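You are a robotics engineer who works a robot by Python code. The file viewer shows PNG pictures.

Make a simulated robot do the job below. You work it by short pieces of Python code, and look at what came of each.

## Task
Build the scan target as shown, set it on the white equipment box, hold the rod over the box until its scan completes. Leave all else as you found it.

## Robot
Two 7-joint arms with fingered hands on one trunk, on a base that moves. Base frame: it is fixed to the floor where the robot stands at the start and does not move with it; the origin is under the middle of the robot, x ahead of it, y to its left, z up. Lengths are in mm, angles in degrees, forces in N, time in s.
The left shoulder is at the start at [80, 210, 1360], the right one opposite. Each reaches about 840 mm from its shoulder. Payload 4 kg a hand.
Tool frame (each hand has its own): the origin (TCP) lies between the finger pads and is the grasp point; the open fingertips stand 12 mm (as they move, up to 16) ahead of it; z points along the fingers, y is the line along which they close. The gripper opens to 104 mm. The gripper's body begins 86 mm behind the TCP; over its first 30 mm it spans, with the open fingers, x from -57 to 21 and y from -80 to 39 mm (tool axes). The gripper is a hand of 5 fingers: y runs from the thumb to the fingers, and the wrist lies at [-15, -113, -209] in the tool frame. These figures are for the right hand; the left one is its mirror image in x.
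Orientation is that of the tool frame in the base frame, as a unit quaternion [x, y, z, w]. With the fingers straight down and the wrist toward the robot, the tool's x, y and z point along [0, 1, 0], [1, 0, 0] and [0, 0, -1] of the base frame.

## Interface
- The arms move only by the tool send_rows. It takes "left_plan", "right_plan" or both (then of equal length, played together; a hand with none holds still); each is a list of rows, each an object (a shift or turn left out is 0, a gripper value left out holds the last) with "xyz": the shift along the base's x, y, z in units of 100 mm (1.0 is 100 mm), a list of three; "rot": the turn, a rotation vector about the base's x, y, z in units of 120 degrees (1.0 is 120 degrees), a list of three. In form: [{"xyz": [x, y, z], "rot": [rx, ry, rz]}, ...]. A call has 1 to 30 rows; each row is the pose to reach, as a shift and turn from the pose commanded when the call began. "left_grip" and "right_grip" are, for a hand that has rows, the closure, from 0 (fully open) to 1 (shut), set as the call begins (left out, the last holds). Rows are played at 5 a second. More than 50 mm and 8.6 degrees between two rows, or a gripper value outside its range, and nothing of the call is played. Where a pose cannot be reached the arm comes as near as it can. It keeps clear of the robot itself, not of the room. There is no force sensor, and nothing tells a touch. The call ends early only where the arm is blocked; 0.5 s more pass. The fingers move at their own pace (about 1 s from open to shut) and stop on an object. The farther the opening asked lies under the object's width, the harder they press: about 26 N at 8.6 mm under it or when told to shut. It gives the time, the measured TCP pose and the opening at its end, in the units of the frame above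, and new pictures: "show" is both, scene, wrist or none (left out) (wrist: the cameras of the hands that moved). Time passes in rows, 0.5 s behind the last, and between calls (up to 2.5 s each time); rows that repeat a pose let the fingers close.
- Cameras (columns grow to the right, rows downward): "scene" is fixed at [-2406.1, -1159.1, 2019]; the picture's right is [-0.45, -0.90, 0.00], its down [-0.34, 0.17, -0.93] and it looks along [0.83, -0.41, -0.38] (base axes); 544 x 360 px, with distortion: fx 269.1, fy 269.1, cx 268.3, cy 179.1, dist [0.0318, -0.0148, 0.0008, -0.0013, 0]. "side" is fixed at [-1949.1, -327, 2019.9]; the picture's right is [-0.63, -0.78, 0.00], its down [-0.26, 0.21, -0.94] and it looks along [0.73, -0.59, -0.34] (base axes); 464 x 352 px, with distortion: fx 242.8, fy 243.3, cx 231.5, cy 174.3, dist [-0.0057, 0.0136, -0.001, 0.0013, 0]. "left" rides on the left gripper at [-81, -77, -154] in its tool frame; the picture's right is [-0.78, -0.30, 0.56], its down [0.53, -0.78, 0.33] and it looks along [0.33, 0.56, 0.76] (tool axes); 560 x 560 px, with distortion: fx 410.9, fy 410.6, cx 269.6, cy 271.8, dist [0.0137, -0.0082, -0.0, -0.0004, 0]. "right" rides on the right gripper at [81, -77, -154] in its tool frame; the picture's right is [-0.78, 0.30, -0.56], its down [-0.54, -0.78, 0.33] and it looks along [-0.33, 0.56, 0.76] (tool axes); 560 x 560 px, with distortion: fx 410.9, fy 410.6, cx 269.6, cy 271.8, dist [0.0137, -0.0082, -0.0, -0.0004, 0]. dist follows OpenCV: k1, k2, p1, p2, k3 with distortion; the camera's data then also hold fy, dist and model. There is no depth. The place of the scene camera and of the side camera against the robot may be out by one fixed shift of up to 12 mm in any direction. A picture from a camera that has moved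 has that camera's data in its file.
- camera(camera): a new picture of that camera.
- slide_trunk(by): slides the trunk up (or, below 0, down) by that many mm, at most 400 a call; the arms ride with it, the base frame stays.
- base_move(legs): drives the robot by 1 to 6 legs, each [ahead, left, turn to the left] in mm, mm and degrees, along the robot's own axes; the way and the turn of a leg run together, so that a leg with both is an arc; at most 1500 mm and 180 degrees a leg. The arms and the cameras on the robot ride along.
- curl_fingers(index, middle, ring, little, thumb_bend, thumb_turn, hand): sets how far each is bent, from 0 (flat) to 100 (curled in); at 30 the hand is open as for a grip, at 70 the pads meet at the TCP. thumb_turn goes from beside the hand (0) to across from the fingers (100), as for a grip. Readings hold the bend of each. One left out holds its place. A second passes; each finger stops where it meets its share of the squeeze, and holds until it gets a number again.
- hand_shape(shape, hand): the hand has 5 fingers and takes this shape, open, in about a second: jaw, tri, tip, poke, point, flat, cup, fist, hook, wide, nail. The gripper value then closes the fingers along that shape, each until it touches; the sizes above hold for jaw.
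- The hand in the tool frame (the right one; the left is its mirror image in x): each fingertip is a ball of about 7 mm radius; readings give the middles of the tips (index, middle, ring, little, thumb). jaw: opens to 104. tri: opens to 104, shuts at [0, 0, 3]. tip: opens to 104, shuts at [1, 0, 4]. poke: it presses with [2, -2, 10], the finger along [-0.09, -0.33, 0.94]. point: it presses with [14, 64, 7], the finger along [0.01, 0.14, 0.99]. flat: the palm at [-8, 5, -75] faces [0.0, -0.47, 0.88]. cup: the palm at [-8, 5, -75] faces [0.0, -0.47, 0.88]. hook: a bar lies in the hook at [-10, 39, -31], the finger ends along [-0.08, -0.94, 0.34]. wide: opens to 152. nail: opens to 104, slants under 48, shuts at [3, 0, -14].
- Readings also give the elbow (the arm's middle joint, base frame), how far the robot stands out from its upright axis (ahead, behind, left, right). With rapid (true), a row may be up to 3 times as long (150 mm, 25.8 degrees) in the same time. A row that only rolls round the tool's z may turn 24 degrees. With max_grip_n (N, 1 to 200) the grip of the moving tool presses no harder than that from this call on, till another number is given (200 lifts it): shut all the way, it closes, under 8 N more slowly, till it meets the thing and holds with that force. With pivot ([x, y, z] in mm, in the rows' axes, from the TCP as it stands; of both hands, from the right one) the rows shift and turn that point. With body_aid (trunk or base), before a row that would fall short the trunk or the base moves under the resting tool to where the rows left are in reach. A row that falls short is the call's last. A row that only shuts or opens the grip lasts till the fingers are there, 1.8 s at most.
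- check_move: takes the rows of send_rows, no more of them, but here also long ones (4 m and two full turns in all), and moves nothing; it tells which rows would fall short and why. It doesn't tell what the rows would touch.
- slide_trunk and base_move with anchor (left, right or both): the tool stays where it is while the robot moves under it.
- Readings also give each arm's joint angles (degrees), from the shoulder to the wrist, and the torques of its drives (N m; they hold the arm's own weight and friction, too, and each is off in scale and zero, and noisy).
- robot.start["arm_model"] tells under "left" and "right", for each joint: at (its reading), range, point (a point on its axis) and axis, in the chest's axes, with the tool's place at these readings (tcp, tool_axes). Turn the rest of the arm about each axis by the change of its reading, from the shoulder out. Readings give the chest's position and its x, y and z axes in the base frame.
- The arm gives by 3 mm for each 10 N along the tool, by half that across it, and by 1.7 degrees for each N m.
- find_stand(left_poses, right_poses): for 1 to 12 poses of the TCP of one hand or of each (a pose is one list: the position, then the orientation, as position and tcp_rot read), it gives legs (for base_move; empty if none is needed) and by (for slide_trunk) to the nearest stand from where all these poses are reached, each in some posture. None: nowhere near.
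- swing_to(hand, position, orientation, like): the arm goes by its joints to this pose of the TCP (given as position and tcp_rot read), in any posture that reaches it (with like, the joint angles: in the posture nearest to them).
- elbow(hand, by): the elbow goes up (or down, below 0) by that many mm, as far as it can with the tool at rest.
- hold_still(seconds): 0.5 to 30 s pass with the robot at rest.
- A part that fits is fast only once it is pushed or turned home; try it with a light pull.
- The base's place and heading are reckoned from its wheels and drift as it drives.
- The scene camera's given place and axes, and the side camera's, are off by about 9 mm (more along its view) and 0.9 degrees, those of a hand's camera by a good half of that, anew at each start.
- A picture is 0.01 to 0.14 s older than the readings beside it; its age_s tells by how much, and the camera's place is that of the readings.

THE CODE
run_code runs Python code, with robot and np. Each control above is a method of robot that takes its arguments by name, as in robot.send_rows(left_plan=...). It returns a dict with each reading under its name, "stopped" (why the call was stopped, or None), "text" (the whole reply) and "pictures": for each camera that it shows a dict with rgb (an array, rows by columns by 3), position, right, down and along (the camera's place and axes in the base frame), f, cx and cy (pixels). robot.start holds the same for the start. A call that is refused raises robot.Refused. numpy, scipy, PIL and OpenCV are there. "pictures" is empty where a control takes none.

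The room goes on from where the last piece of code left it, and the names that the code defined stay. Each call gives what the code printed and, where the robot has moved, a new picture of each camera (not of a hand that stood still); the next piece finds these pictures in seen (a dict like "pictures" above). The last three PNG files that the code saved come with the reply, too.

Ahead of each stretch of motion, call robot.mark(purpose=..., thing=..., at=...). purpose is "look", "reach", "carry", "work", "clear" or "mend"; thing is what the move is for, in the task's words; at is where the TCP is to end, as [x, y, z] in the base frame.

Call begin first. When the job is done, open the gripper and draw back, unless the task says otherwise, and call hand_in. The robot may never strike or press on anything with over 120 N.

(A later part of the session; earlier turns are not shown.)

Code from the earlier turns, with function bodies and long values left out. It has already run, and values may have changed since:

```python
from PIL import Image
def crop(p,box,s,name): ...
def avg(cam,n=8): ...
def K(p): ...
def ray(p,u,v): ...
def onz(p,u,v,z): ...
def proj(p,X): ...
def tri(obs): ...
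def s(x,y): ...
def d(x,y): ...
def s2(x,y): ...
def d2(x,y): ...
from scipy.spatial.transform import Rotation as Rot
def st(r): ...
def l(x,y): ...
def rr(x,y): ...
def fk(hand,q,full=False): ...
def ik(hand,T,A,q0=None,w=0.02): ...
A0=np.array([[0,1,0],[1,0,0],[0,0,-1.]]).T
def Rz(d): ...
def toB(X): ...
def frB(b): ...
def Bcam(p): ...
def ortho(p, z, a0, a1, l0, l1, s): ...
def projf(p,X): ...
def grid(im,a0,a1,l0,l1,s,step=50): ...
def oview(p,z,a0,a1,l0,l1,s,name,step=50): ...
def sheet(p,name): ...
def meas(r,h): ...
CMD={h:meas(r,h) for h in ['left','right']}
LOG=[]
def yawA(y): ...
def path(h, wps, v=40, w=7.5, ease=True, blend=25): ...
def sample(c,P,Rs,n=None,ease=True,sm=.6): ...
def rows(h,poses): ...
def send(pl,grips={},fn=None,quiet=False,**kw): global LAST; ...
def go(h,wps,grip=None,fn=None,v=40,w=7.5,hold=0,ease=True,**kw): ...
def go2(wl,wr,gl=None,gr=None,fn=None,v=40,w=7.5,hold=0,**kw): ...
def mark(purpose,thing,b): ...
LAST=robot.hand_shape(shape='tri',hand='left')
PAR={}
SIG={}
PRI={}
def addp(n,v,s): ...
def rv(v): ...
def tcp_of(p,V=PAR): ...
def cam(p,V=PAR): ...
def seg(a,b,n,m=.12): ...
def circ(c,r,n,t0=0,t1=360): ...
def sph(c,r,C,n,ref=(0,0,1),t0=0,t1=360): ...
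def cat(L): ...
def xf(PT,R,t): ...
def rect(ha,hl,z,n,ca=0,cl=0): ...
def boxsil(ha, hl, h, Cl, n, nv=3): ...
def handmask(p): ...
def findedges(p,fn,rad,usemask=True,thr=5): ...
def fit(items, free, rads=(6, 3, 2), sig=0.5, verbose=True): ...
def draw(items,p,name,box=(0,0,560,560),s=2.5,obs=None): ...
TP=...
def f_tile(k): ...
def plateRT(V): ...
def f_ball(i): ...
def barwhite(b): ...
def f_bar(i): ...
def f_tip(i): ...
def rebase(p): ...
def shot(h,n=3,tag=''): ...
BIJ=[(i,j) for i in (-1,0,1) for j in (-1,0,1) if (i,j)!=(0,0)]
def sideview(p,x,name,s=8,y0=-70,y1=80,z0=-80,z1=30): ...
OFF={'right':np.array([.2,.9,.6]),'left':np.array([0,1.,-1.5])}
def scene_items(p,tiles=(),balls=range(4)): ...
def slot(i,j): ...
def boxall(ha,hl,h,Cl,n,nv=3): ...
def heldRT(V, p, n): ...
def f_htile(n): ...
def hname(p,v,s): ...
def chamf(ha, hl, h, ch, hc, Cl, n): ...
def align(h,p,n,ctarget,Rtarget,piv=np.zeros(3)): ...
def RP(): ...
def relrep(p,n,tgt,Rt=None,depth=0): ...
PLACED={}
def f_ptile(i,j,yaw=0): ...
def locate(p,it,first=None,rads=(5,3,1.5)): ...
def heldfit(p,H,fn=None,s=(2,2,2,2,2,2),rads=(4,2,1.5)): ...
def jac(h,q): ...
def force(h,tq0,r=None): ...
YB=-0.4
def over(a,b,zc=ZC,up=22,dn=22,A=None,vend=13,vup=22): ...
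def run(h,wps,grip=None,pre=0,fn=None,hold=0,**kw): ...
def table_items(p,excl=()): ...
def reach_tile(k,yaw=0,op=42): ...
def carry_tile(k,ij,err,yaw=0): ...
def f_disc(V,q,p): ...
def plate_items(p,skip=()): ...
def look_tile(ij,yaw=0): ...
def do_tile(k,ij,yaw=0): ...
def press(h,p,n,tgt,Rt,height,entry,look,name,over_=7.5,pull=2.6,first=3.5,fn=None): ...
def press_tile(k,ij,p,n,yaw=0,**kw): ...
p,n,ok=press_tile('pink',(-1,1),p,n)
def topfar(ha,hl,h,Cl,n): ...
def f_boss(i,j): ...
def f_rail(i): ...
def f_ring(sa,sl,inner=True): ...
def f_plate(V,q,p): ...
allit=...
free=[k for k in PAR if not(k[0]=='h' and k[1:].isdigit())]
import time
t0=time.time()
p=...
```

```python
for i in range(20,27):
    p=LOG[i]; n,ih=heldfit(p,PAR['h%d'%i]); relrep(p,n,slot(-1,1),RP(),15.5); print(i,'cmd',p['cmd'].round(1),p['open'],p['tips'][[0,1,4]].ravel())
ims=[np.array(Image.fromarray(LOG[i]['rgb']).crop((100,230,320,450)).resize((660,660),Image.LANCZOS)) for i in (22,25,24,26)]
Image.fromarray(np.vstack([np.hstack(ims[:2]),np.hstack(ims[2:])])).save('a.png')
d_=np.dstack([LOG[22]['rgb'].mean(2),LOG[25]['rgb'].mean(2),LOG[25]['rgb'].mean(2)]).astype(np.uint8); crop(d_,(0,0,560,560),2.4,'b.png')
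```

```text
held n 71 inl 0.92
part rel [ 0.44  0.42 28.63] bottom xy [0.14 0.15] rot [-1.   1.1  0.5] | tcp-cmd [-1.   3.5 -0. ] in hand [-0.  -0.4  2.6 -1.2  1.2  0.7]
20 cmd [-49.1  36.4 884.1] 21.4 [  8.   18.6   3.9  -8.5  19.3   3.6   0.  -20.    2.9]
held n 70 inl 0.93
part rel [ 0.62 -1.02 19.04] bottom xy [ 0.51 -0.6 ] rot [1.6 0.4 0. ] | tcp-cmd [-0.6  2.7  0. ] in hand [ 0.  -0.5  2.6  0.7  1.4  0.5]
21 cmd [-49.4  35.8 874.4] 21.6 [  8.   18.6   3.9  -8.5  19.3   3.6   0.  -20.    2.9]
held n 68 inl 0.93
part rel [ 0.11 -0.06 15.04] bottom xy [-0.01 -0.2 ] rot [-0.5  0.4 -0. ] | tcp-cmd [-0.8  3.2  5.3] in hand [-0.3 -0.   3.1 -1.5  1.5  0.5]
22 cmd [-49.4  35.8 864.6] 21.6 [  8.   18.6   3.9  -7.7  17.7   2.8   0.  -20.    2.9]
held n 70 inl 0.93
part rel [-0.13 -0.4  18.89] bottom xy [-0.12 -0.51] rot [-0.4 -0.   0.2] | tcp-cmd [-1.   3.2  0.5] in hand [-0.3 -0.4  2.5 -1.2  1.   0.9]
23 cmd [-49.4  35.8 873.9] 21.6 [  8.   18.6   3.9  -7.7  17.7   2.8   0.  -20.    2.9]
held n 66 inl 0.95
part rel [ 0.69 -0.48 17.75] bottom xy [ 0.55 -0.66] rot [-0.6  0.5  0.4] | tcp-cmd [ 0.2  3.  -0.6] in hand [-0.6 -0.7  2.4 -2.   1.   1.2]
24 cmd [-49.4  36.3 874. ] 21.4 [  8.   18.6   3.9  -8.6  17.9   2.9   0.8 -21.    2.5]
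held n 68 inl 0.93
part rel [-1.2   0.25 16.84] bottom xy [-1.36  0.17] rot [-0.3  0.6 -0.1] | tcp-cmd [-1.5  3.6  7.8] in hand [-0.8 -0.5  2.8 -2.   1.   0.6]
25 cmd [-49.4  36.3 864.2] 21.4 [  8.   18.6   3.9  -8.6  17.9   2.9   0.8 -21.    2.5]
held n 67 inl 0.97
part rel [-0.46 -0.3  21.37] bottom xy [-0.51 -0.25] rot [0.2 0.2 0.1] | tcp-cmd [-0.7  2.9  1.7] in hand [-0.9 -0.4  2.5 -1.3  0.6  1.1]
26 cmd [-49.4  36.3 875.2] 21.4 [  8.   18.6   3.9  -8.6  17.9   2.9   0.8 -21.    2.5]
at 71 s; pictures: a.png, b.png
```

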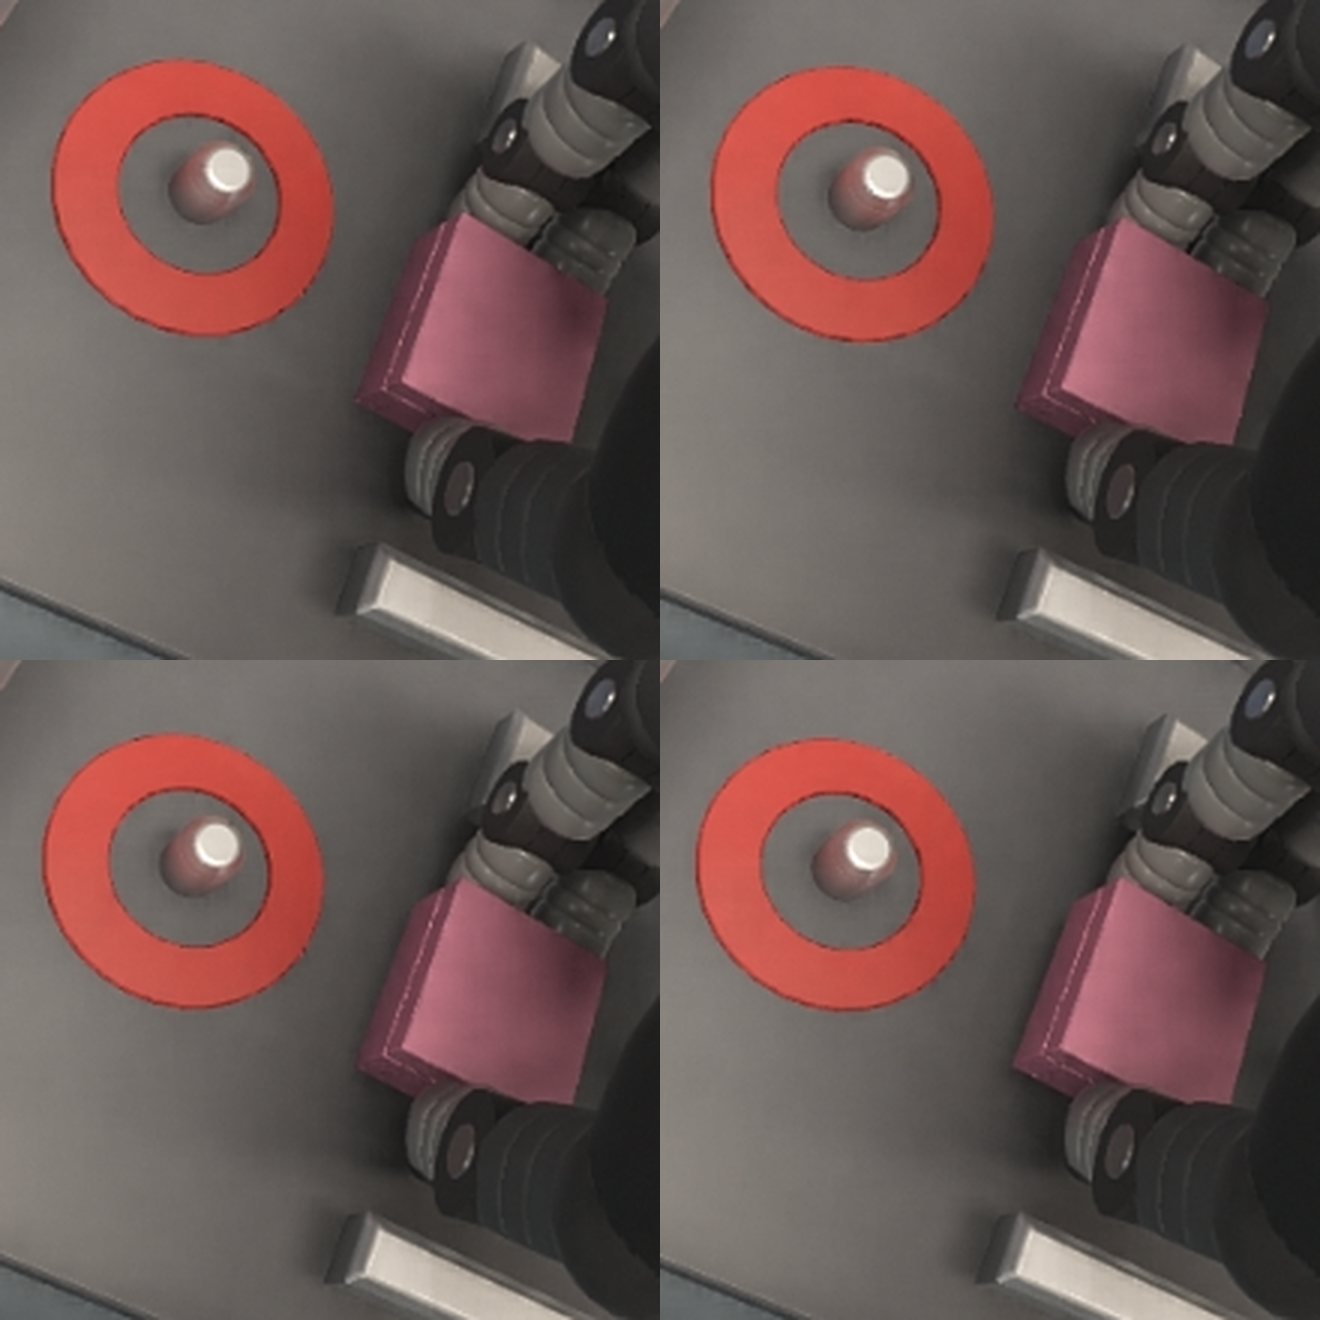

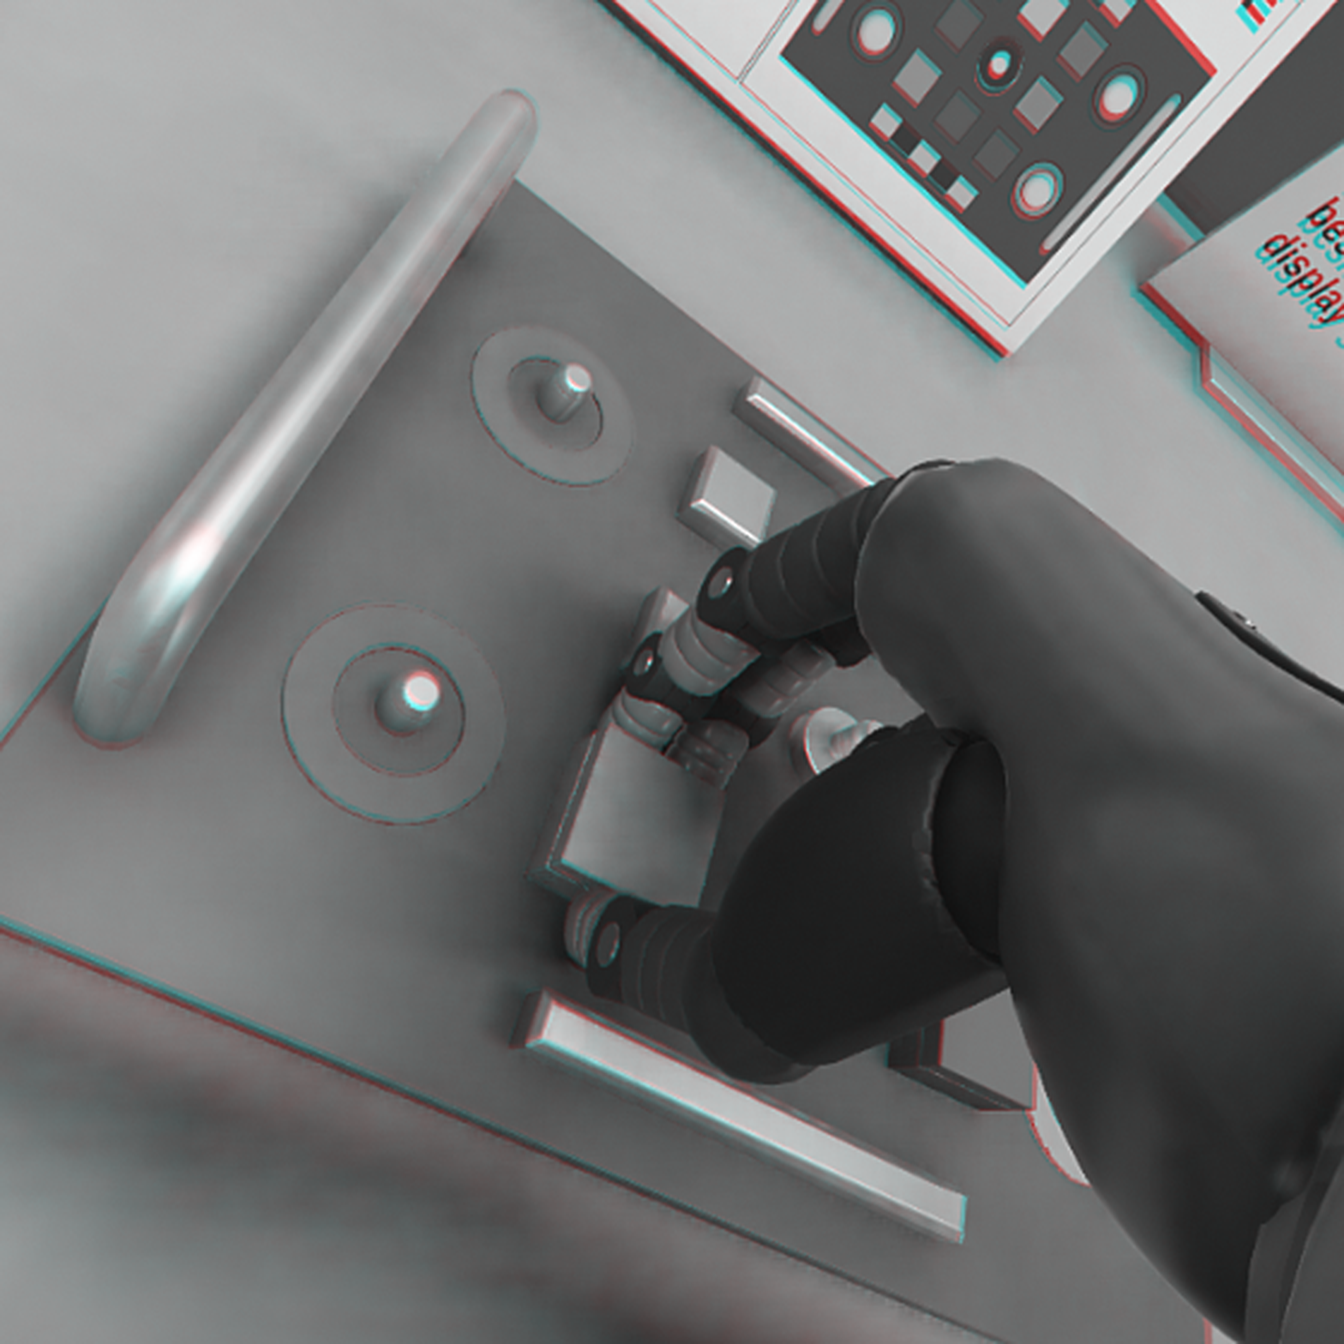

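```python
def locate(p,it,first=None,rads=(5,3,1.5,1.5),sr=.25):
    n='n%d'%p['id']; addp(n,np.zeros(6),[1.2,1.2,1.2,sr,sr,sr])
    obs=fit(it,[n],rads=rads,verbose=False,sig=.3)
    q=cam(p); rs=np.concatenate([((projf(q,o['fn'](PAR,q,p)[0][o['idx']])-o['e'])*o['n']).sum(1) for o in obs])
    print('loc n',len(rs),'inl',(abs(rs)<.8).mean().round(2),'med',np.median(abs(rs)).round(2),PAR[n].round(2),'T',tcp_of(p)[0].round(1))
for i in range(20,27):
    p=LOG[i]; locate(p,plate_items(p,[(-1,1)]),sr=1); relrep(p,'h%d'%i,slot(-1,1),RP(),15.5)
    print('    A vis',Rot.from_matrix(tcp_of(p)[1]@A0.T).as_rotvec(degrees=True).round(2),'cam',Rot.from_matrix(p['A']@A0.T).as_rotvec(degrees=True).round(2),'tcp',Rot.from_matrix(p['Ar']@A0.T).as_rotvec(degrees=True).round(2),p['age_s'])
```

```text
loc n 273 inl 0.95 med 0.17 [-0.35 -0.05 -1.06 -0.03  0.07  0.05] T [-49.4  39.9 883.3]
part rel [ 1.18  0.44 27.85] bottom xy [0.91 0.13] rot [-1.1  1.   0.6] | tcp-cmd [-0.2  3.5 -0.8] in hand [-0.  -0.4  2.6 -1.2  1.2  0.7]
    A vis [ 0.03 -0.24 -0.46] cam [ 0.06 -0.31 -0.51] tcp [ 0.12 -0.1  -0.47] 0.036
loc n 260 inl 0.96 med 0.16 [-1.15 -0.41 -0.61 -0.17 -0.19  0.01] T [-49.9  38.6 874.3]
part rel [ 0.6  -0.97 18.88] bottom xy [ 0.52 -0.56] rot [1.5 0.3 0. ] | tcp-cmd [-0.6  2.8 -0.1] in hand [ 0.  -0.5  2.6  0.7  1.4  0.5]
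    A vis [ 0.79 -1.1  -0.91] cam [ 0.95 -0.91 -0.92] tcp [ 0.87 -0.73 -0.94] 0.049
loc n 248 inl 0.95 med 0.18 [ 0.39 -0.21 -0.08 -0.18 -0.17  0.03] T [-50.1  39.1 869.8]
part rel [ 0.1   0.02 14.94] bottom xy [ 0.01 -0.15] rot [-0.6  0.4 -0.1] | tcp-cmd [-0.8  3.3  5.2] in hand [-0.3 -0.   3.1 -1.5  1.5  0.5]
    A vis [ 0.88 -1.2  -0.9 ] cam [ 1.06 -1.03 -0.94] tcp [ 1.01 -0.95 -0.82] 0.029
loc n 259 inl 0.96 med 0.13 [ 0.53 -0.3  -0.99 -0.03 -0.08 -0.21] T [-50.3  39.1 874.4]
part rel [-0.12 -0.36 18.82] bottom xy [-0.11 -0.48] rot [-0.4 -0.1  0.1] | tcp-cmd [-1.   3.2  0.4] in hand [-0.3 -0.4  2.5 -1.2  1.   0.9]
    A vis [ 0.81 -1.05 -1.18] cam [ 0.84 -0.97 -0.97] tcp [ 0.89 -0.96 -0.94] 0.041
loc n 259 inl 0.96 med 0.15 [ 0.82  1.11 -2.22 -0.25 -0.15 -0.21] T [-49.2  39.4 873.3]
part rel [ 0.7  -0.35 17.62] bottom xy [ 0.58 -0.56] rot [-0.8  0.4  0.3] | tcp-cmd [ 0.2  3.1 -0.7] in hand [-0.6 -0.7  2.4 -2.   1.   1.2]
    A vis [ 1.18 -0.58 -1.23] cam [ 1.43 -0.43 -1.03] tcp [ 1.4  -0.22 -1.05] 0.053
loc n 251 inl 0.84 med 0.22 [ 1.84 -0.61 -0.69 -0.03 -0.22 -0.21] T [-49.6  39.6 870.2]
part rel [ 0.11  0.02 14.91] bottom xy [ 0.04 -0.11] rot [-0.5  0.2 -0.1] | tcp-cmd [-0.2  3.3  5.9] in hand [-0.8 -0.5  2.8 -2.   1.   0.6]
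    A vis [ 1.54 -0.77 -1.1 ] cam [ 1.57 -0.54 -0.89] tcp [ 1.65 -0.43 -0.94] 0.05
loc n 255 inl 0.96 med 0.17 [ 1.9   0.94 -0.44 -0.15 -0.32 -0.31] T [-49.2  38.8 875.2]
part rel [ 0.46 -0.68 19.67] bottom xy [ 0.51 -0.68] rot [-0.  -0.2  0.1] | tcp-cmd [0.2 2.5 0. ] in hand [-0.9 -0.4  2.5 -1.3  0.6  1.1]
    A vis [ 1.32 -0.76 -1.31] cam [ 1.47 -0.44 -1.  ] tcp [ 1.43 -0.56 -0.94] 0.046
at 71 s; pictures: none, as the robot has not moved
```

```python
_loc=locate
def locate(p,it,rads=(5,3,2,1.5),sr=.8,**k): _loc(p,it,rads=rads,sr=sr)
p=LOG[26]; n='h26'
mark('mend','pink tile',CMD['right'][0])
p,n,ok=press_tile('pink',(-1,1),p,n,pull=2.3); print(ok)
```

```text
F [-2.   1.4 -0.8]
loc n 259 inl 0.97 med 0.13 [ 1.44  0.86  0.52 -0.04 -0.03 -0.3 ] T [-49.5  39.9 874.8]
held n 68 inl 0.97
part rel [-0.15  0.48 19.58] bottom xy [-0.22  0.38] rot [-0.4  0.3  1.2] | tcp-cmd [0.4 2.9 0.7] in hand [-1.2 -0.4  2.8 -1.6  0.7  2.6]
F press [  1.1   4.6 -18.1]
loc n 251 inl 0.96 med 0.15 [ 1.43  0.76 -1.75 -0.22 -0.18 -0.37] T [-49.5  39.4 869.9]
held n 69 inl 0.94
part rel [-0.11  0.15 15.19] bottom xy [-0.24  0.04] rot [-0.4  0.4  0.2] | tcp-cmd [0.4 2.4 7.8] in hand [-1.2 -0.2  3.4 -1.8  1.1  1.7]
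F pull [-2.7  0.9  0.7]
loc n 256 inl 0.96 med 0.13 [ 1.3   1.87 -1.48 -0.11 -0.14 -0.25] T [-49.5  39.3 870.4]
held n 68 inl 0.94
part rel [-0.18  0.31 15.5 ] bottom xy [-0.31  0.19] rot [-0.5  0.5  0. ] | tcp-cmd [ 0.4  2.4 -1.1] in hand [-1.3  0.   3.2 -1.7  0.9  1.5]
dz after pull 0.4 rise 0.3 hand rise 0.53 of 2.3
True
at 75 s; pictures: scene, right, side, b.png
```

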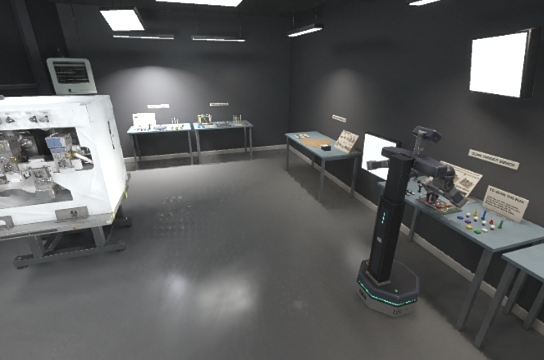

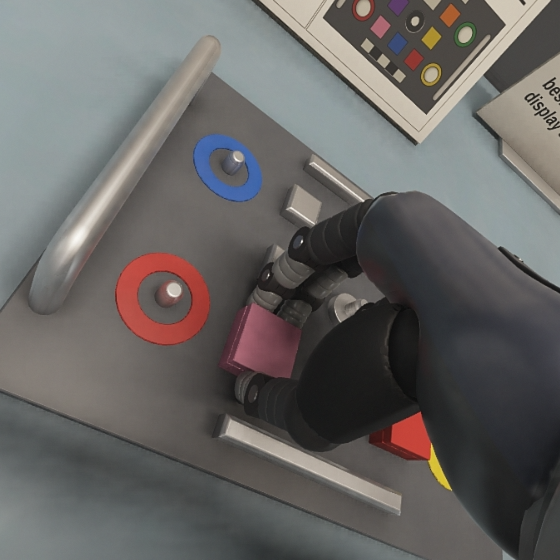

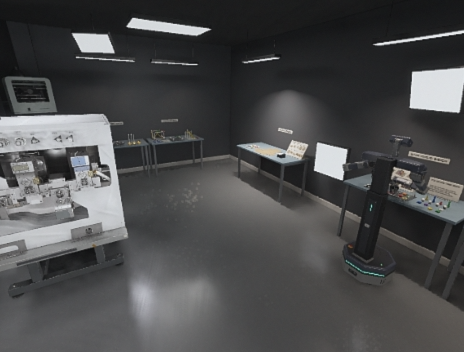

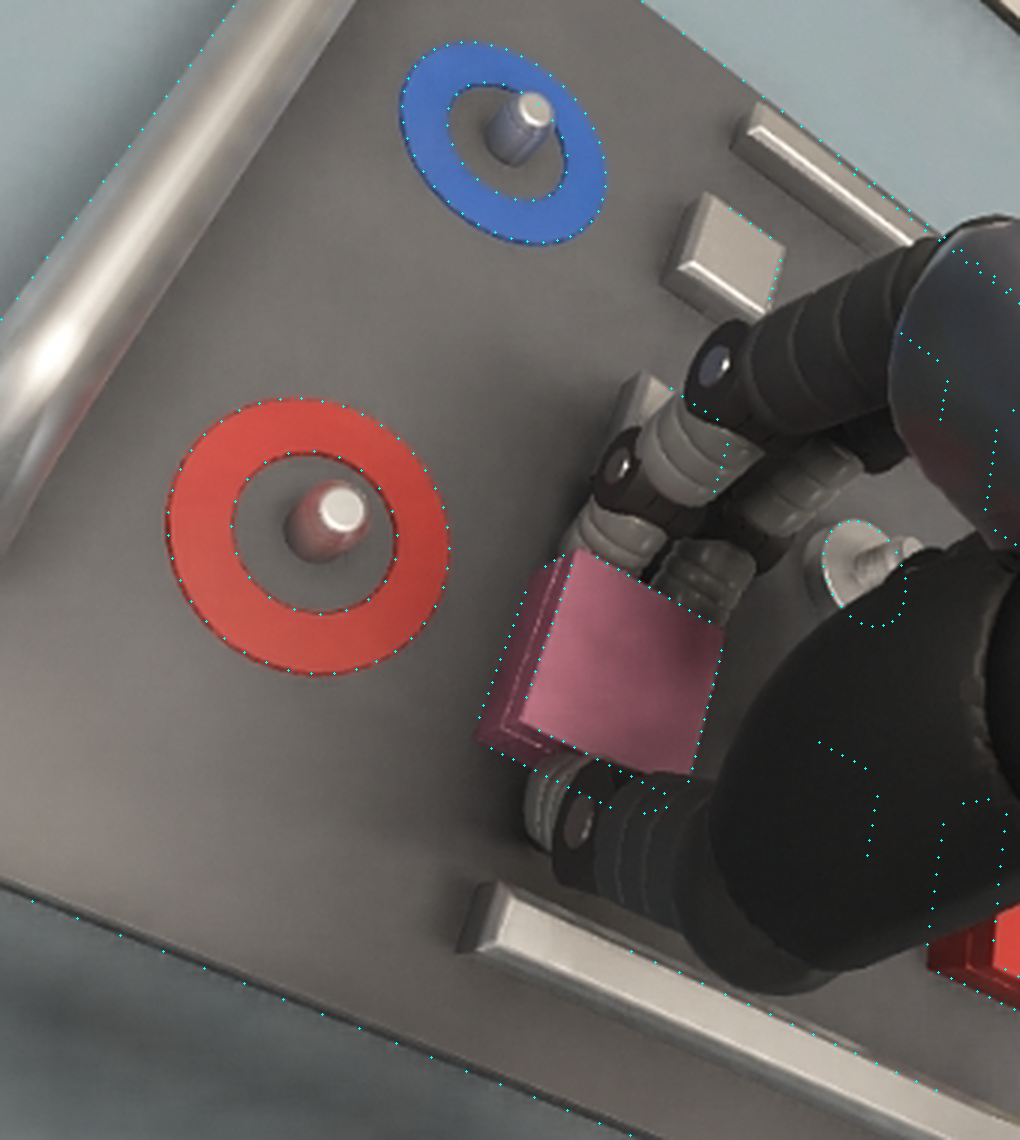

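```python
def replate(ps,skip=[]):
    it=[]
    for p in ps: it+=plate_items(p,skip); n='n%d'%p['id']; SIG[n]=np.array([.8,.8,.8,.13,.13,.13])
    PRI['plate']=PAR['plate'].copy(); SIG['plate']=np.array([5,5,2,.01])
    fit(it,['plate']+['n%d'%p['id'] for p in ps],rads=(2,1.5),sig=.3,verbose=False); print('plate',PAR['plate'],[PAR['n%d'%p['id']].round(1) for p in ps])
print(PAR['plate']); replate(LOG[24:30],[(-1,1)])
OFF['right']=np.array([-1.5,1.0,1.7])
p,n,ok=do_tile('green',(1,1)); print(ok)
```

```text
[-2.91 -9.31 -0.38  8.03]
plate [-4.13 -9.9  -0.12  8.03] [array([-0.6,  0.3, -2.2, -0.2, -0.1,  0.1]), array([ 0.4, -1.4, -0.6, -0. , -0.2,  0.1]), array([ 0.5,  0.1, -0.4, -0.1, -0.3, -0. ]), array([-0. ,  0. ,  0.5, -0. , -0. , -0. ]), array([-0. , -0.1, -1.7, -0.2, -0.2, -0.1]), array([-0.1,  1. , -1.5, -0.1, -0.1,  0. ])]
right at [ -94.6 -432.8  862.6] err [0.4 1.4 1. ] rot err [-0.23 -0.02  0.27] open 41.4
loc n 142 inl 0.96 med 0.17 [ 0.37  0.16  0.41  0.02  0.12 -0.06] T [ -95.3 -432.2  863.6]
grasp err [1.1 0.9 0.3]
right at [ 42.1  36.3 884.2] err [-2.8  0.5 -0. ] rot err [-0.23 -0.02  0.27] open 19.8
loc n 224 inl 0.95 med 0.19 [-0.38 -0.41 -0.12  0.02  0.16 -0.1 ] T [ 42.8  37.3 884.3]
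held n 69 inl 0.87
part rel [-2.85 -1.44 29.86] bottom xy [-3.22 -1.69] rot [-0.9  1.4  1.5] | tcp-cmd [-2.2  1.5  0.1] in hand [-1.7 -0.8  3.6 -0.8  1.3  1.7]
F [ 1.4  0.4 -0.6]
loc n 191 inl 0.95 med 0.18 [ 0.45  0.77 -0.52  0.15  0.15 -0.08] T [ 46.1  39.9 873.2]
held n 65 inl 0.95
part rel [ 0.12  1.1  18.71] bottom xy [0.1  1.04] rot [-0.2  0.1  0.1] | tcp-cmd [-1.8  2.6  0.2] in hand [-1.9 -0.8  3.6 -1.1  1.1  1.6]
F press [  5.4   2.7 -17.7]
loc n 187 inl 0.89 med 0.22 [-0.52  1.58  1.24  0.02  0.09 -0.05] T [ 46.   39.8 870.4]
held n 64 inl 0.92
part rel [-0.17  0.59 16.18] bottom xy [-0.31  0.58] rot [-0.   0.5  0. ] | tcp-cmd [-1.9  2.5  8.5] in hand [-2.1 -1.2  3.9 -1.1  1.5  1.6]
F pull [1.5 0.2 5.7]
loc n 186 inl 0.91 med 0.23 [-0.25  0.69 -0.11  0.06  0.12  0.1 ] T [ 45.8  39.3 871.1]
held n 67 inl 0.96
part rel [ 0.01  0.38 15.73] bottom xy [-0.13  0.4 ] rot [0.1 0.5 0.2] | tcp-cmd [-2.1  2.  -1.7] in hand [-1.8 -0.9  2.7 -0.7  1.5  1.6]
dz after pull 0.63 rise -0.45 hand rise 0.67 of 2.6
True
at 89 s; pictures: scene, right, side, a.png, b.png
```

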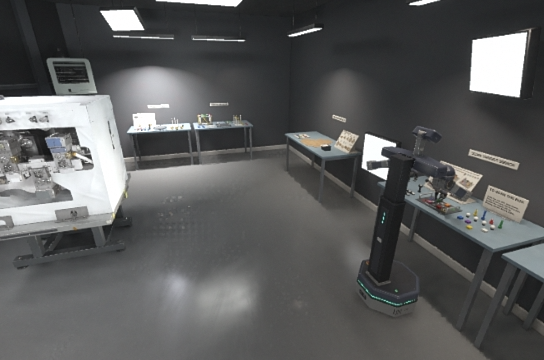

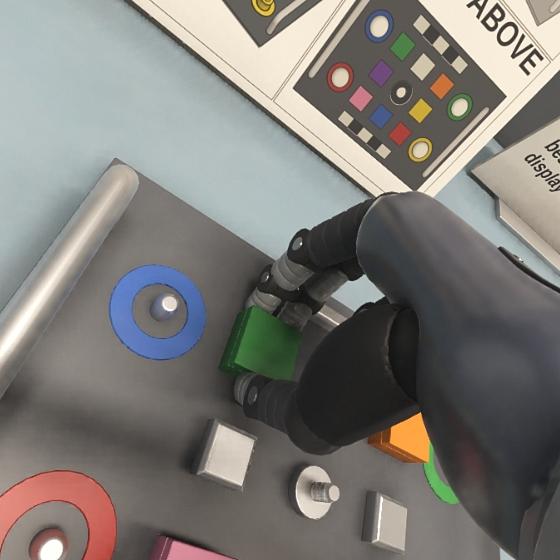

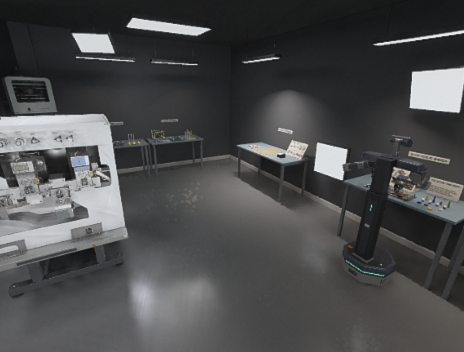

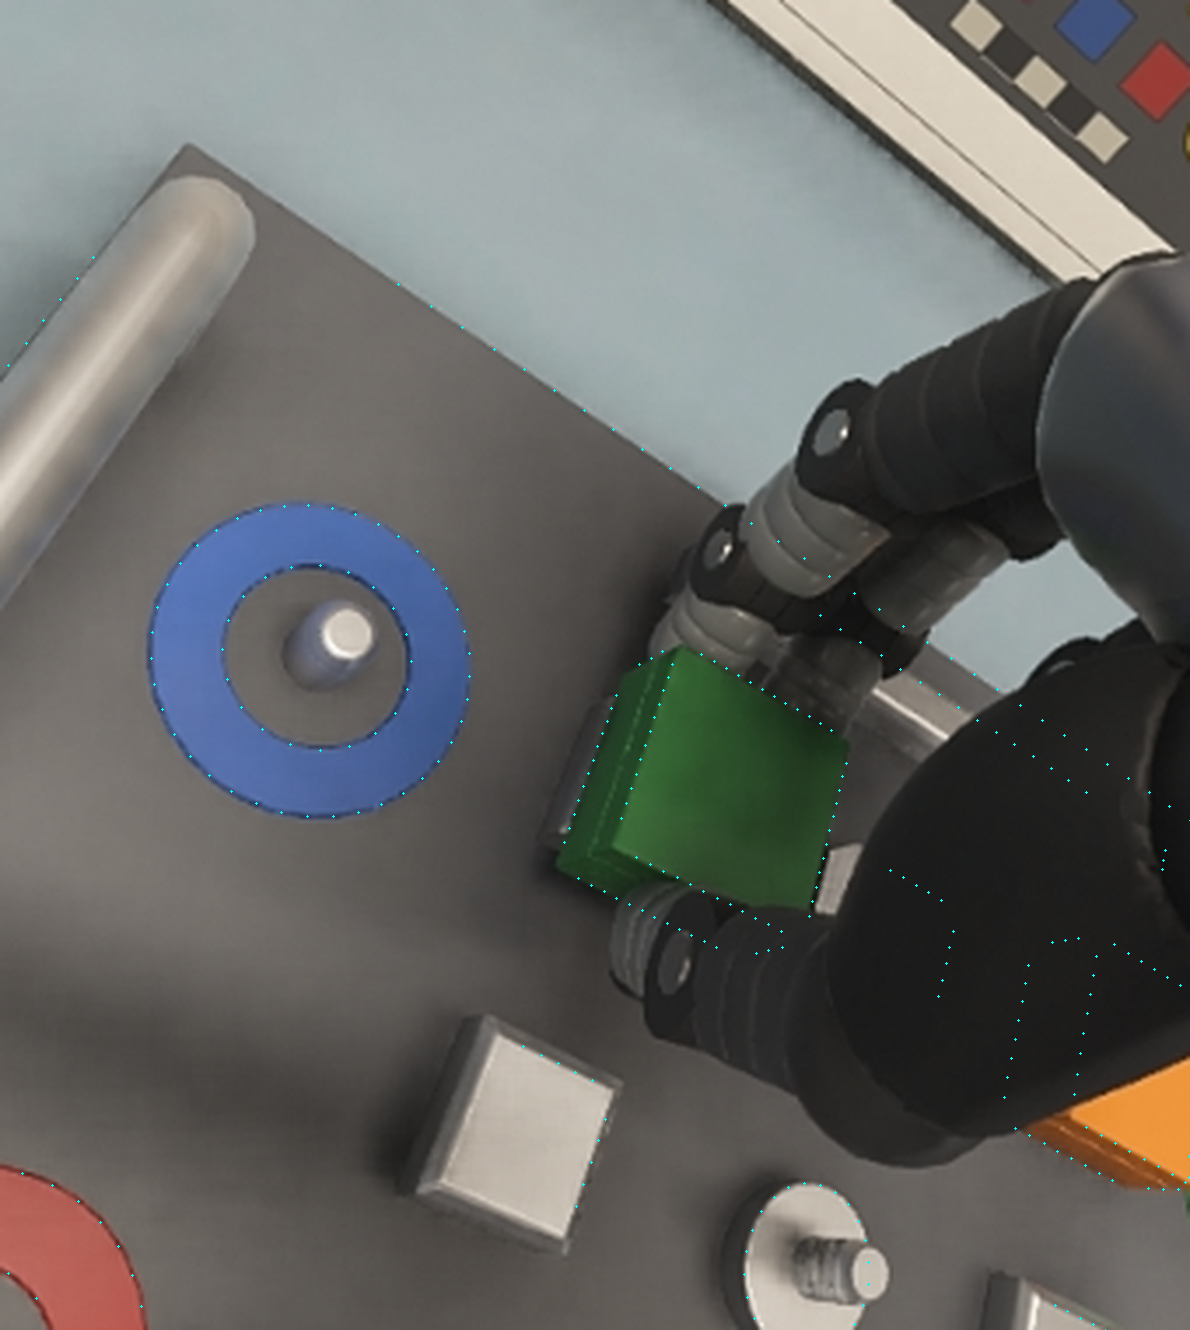

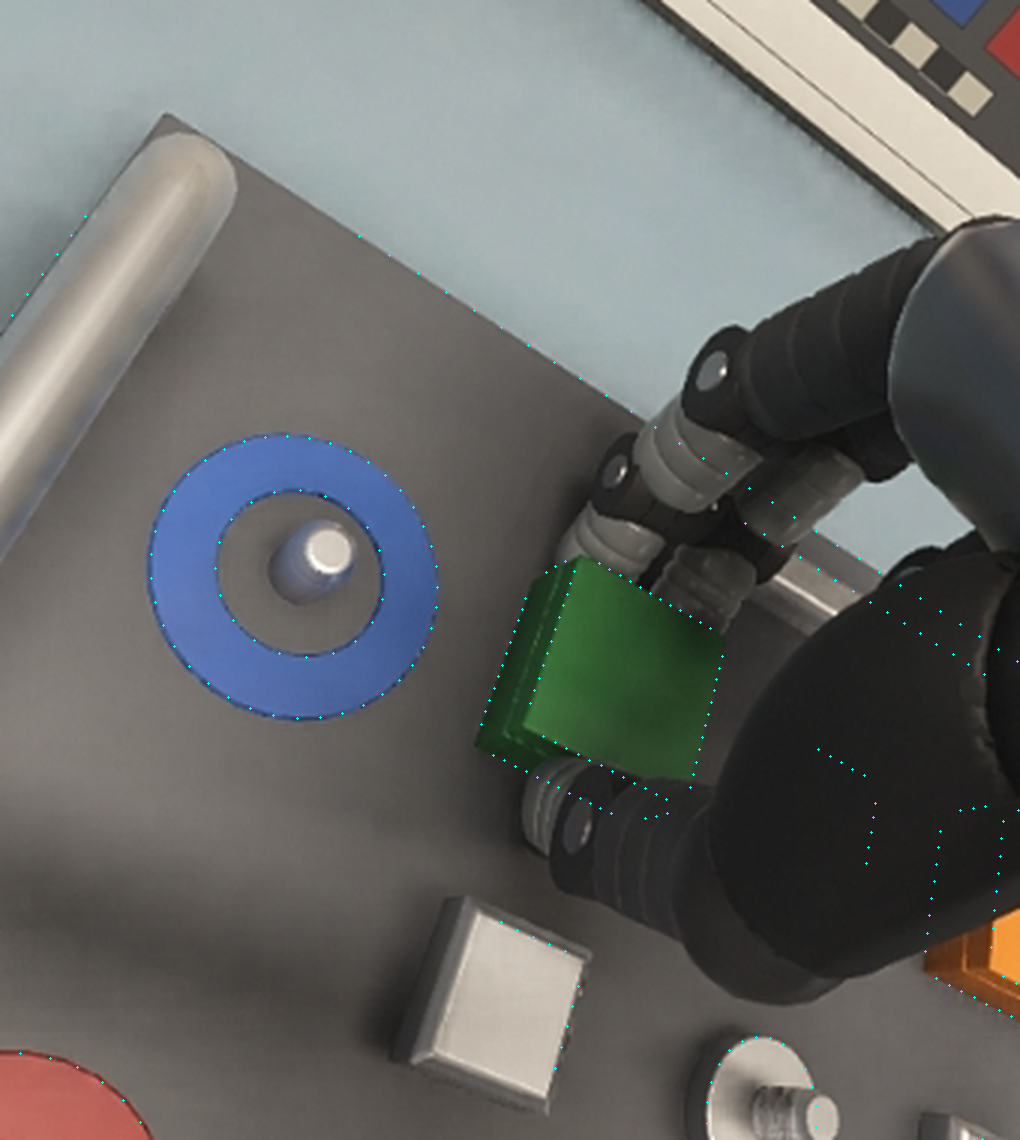

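```python
def px(x,y,s=2.5): return (x+.5)/s-.5,(y+.5)/s-.5
print('mast top',tri([(cam(LOG[2]),*px(628,881)),(cam(LOG[4]),*px(709,541))]))
def cylsil(c,r,z0,z1,C,n):
    d=np.array([C[0]-c[0],C[1]-c[1]]); D=np.linalg.norm(d); th=np.arctan2(d[1],d[0]); al=np.arccos(min(r/D,1))
    return cat([seg((c[0]+r*np.cos(th+s_*al),c[1]+r*np.sin(th+s_*al),z0),(c[0]+r*np.cos(th+s_*al),c[1]+r*np.sin(th+s_*al),z1),n) for s_ in (-1,1)])
def arc(c,r,z,C,n,near,w=80):
    th=np.degrees(np.arctan2(C[1]-c[1],C[0]-c[0]))+(0 if near else 180); return circ((c[0],c[1],z),r,n,th-w,th+w)
# post: origin at the bottom centre; dims: foot r, foot h, shaft r, pin r, pin h
addp('post',[11.5,18,7,4,10],[1,2,1,1,2])
PH=dict(yellow=58,blue=88,red=42,green=72); PP=dict(yellow=(134,-240),blue=(133.5,-305),red=(133,-370),green=(132.5,-435))
for k in PH: addp('ph_'+k,[PH[k]],6); addp('pp_'+k,PP[k],5)
def postmodel(V,k,C,top=True):
    d=V['post']; h=V['ph_'+k][0]; o=(0,0)
    L=[arc(o,d[0],0,C,10,True),cylsil(o,d[0],0,d[1],C,4),cylsil(o,d[2],d[1]+12,h,C,8)]
    if top: L+=[cylsil(o,d[3],h+4,h+d[4],C,2),arc(o,d[3]-.5,h+d[4],C,4,False,60),arc(o,d[2],h,C,5,True,70)]
    return cat(L)
def f_post(k):
    def f(V,q,p):
        c=np.array([*V['pp_'+k],V['zt'][0]]); return xf(postmodel(V,k,q['position']-c),np.eye(3),c)
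    return f
for k,uv in [('yellow',(787,322)),('blue',(978,389))]:
    uv6={'yellow':(997,109),'blue':(1243,196)}[k]
    print(k,tri([(cam(LOG[5]),*px(*uv)),(cam(LOG[6]),*px(*uv6))]))
q6=cam(LOG[6]); 
for k,uv in [('red',(1226,425))]:
    d_=ray(q6,*px(*uv)); t=(133-q6['position'][0])/d_[0]; print(k,q6['position']+t*d_)
addp('mast',[17,11.5,6.5,7.5,78,20,15],[2,2,1,1,4,4,4]); addp('mp',[58,262],6)
def mastmodel(V,C):
    d=V['mast']; o=(0,0)
    return cat([circ((0,0,d[4]),d[3],14),arc(o,d[0]-1,d[4],C,12,False,70),cylsil(o,d[0],d[4]-d[5]+3,d[4]-3,C,3),arc(o,d[1],0,C,10,True),cylsil(o,d[1],1,d[6]-1,C,3),arc(o,d[0],d[4]-d[5],C,10,True)])
def f_mast(V,q,p):
    c=np.array([*V['mp'],V['zt'][0]]); return xf(mastmodel(V,q['position']-c),np.eye(3),c)
def chk(h,wps):
    rws=rows(h,[(np.array(a,float),b) for a,b in wps]); print(robot.check_move(**{h+'_plan':rws})['text'])
chk('right',[((46,38,945),A0),((-27,-434,945),yawA(90)),((-27,-434,863),yawA(90)),((-27,-434,945),yawA(90)),((44,-10,945),yawA(90)),((44,-10,870),yawA(90)),((-4,38,870),yawA(90)),((-96,-368,863),yawA(90))])
```

```text
mast top (array([ 58.84, 260.81, 924.38]), [[-0.1, -0.0], [0.1, 0.0]])
yellow (array([ 134.62, -240.14,  906.53]), [[-0.6, -0.6], [0.7, 0.8]])
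blue (array([ 133.25, -304.36,  937.01]), [[0.1, 0.1], [-0.1, -0.1]])
red [ 133.   -369.46  891.73]
every row is in reach
right fingertips at the last pose, as now bent (base frame): [[-1503.0, -3316.0, 860.0], [-1506.0, -3335.0, 860.0], [-1530.0, -3347.0, 929.0], [-1533.0, -3359.0, 934.0], [-1542.0, -3319.0, 861.0]]
at 89 s; pictures: scene, side
```

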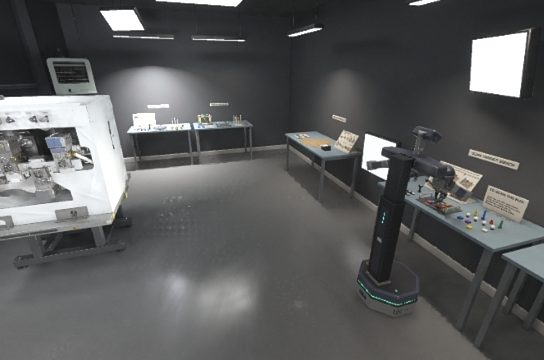

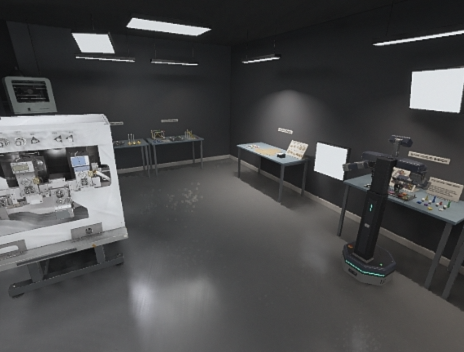

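```python
PAR['mp'][:]=PRI['mp'][:]=[58.8,260.8]; PAR['mast'][4]=PRI['mast'][4]=74.5
for k,v in dict(yellow=47,blue=77,red=32,green=62).items(): PAR['ph_'+k][0]=PRI['ph_'+k][0]=v
def run2(wl,wr,gl=None,gr=None,prel=0,prer=0,fn=None):
    pa=[CMD['left']]*prel+sample(*path('left',wl)); pb=[CMD['right']]*prer+sample(*path('right',wr)); n=max(len(pa),len(pb))
    pa=[CMD['left']]*(n-len(pa))+pa if run2.late=='left' else pa+[pa[-1]]*(n-len(pa))
    pb=[CMD['right']]*(n-len(pb))+pb if run2.late=='right' else pb+[pb[-1]]*(n-len(pb))
    g={'left':gl,'right':gr}
    while len(pa)>30:
        send({'left':pa[:30],'right':pb[:30]},g,fn); pa=pa[30:];pb=pb[30:];g={}
    return send({'left':pa,'right':pb},g,fn)
run2.late=None
OFF['left']=np.array([.3,2,-2.8])
b=PAR['bar0']; gl=np.array([b[0]+.5,b[1],862.3+2.5])-OFF['left']
t=PAR['t_white']; gr=np.array([t[0],t[1],925])-OFF['right']; c=CMD['right'][0]
mark('reach','scale bar',gl)
r=run2([(gl+[0,0,30],yawA(YB),25),(gl,None,10)],[(c+[0,0,22],None,22),(c+[-5,-35,75],None),(gr+[0,35,20],yawA(90+YB)),(gr,None)],gl=1-32/104,gr=1-42/104,prer=2)
print(r['right_joint angles'],r['left_fingertips'])
pl=shot('left',tag='pre bar0'); pr=shot('right',tag='over white')
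it=[(pl,f_bar(0)),(pl,f_bar(1))]+scene_items(pl,[],[]); locate(pl,it); print(tcp_of(pl)[0]-pl['cmd'])
fit([(q_,f_mast) for q_ in (LOG[2],LOG[4],pl)],['mast','mp'],rads=(6,4,2,1.5))
draw(it+[(pl,f_mast)],pl,'a.png')
it=table_items(pr); locate(pr,it,rads=(8,5,3,1.5)); print(tcp_of(pr)[0]-pr['cmd']); draw(it+[(pr,f_post(k)) for k in PH],pr,'b.png')
```

```text
left at [-43.3 281.1 867.1] err [-2.4  1.5 -0.5] rot err [-0.1  -0.12 -0.07] open 31.4
right at [ -26.9 -434.2  924.3] err [-1.5  1.1  1. ] rot err [0.24 0.1  0.14] open 42.7
[70.1, 72.2, -89.3, 68.6, 110.5, -85.6, -94.0] [[-8.0, 23.1, 4.0], [9.2, 22.5, 4.6], [24.6, -6.9, -55.2], [35.2, -8.6, -61.8], [-0.7, -24.3, 3.1]]
loc n 84 inl 0.81 med 0.15 [-0.96 -1.46 -1.31 -0.07 -0.69 -0.08] T [-41.8 281.3 864.4]
[-0.97  1.7  -3.21]
n 163 med 0.27 inl 0.87
   mast [18.56 14.26  6.5   8.1  74.43 18.34 15.  ] +- [0.09 0.11 1.   0.08 0.12 0.19 4.  ]
   mp [ 58.83 260.85] +- [0.13 0.07]
loc n 407 inl 0.88 med 0.25 [-0.64 -2.11  1.46  0.07  0.13 -0.06] T [ -28.6 -435.4  924.5]
[-3.2  -0.08  1.21]
at 94 s; pictures: scene, right, left, side, a.png, b.png
```

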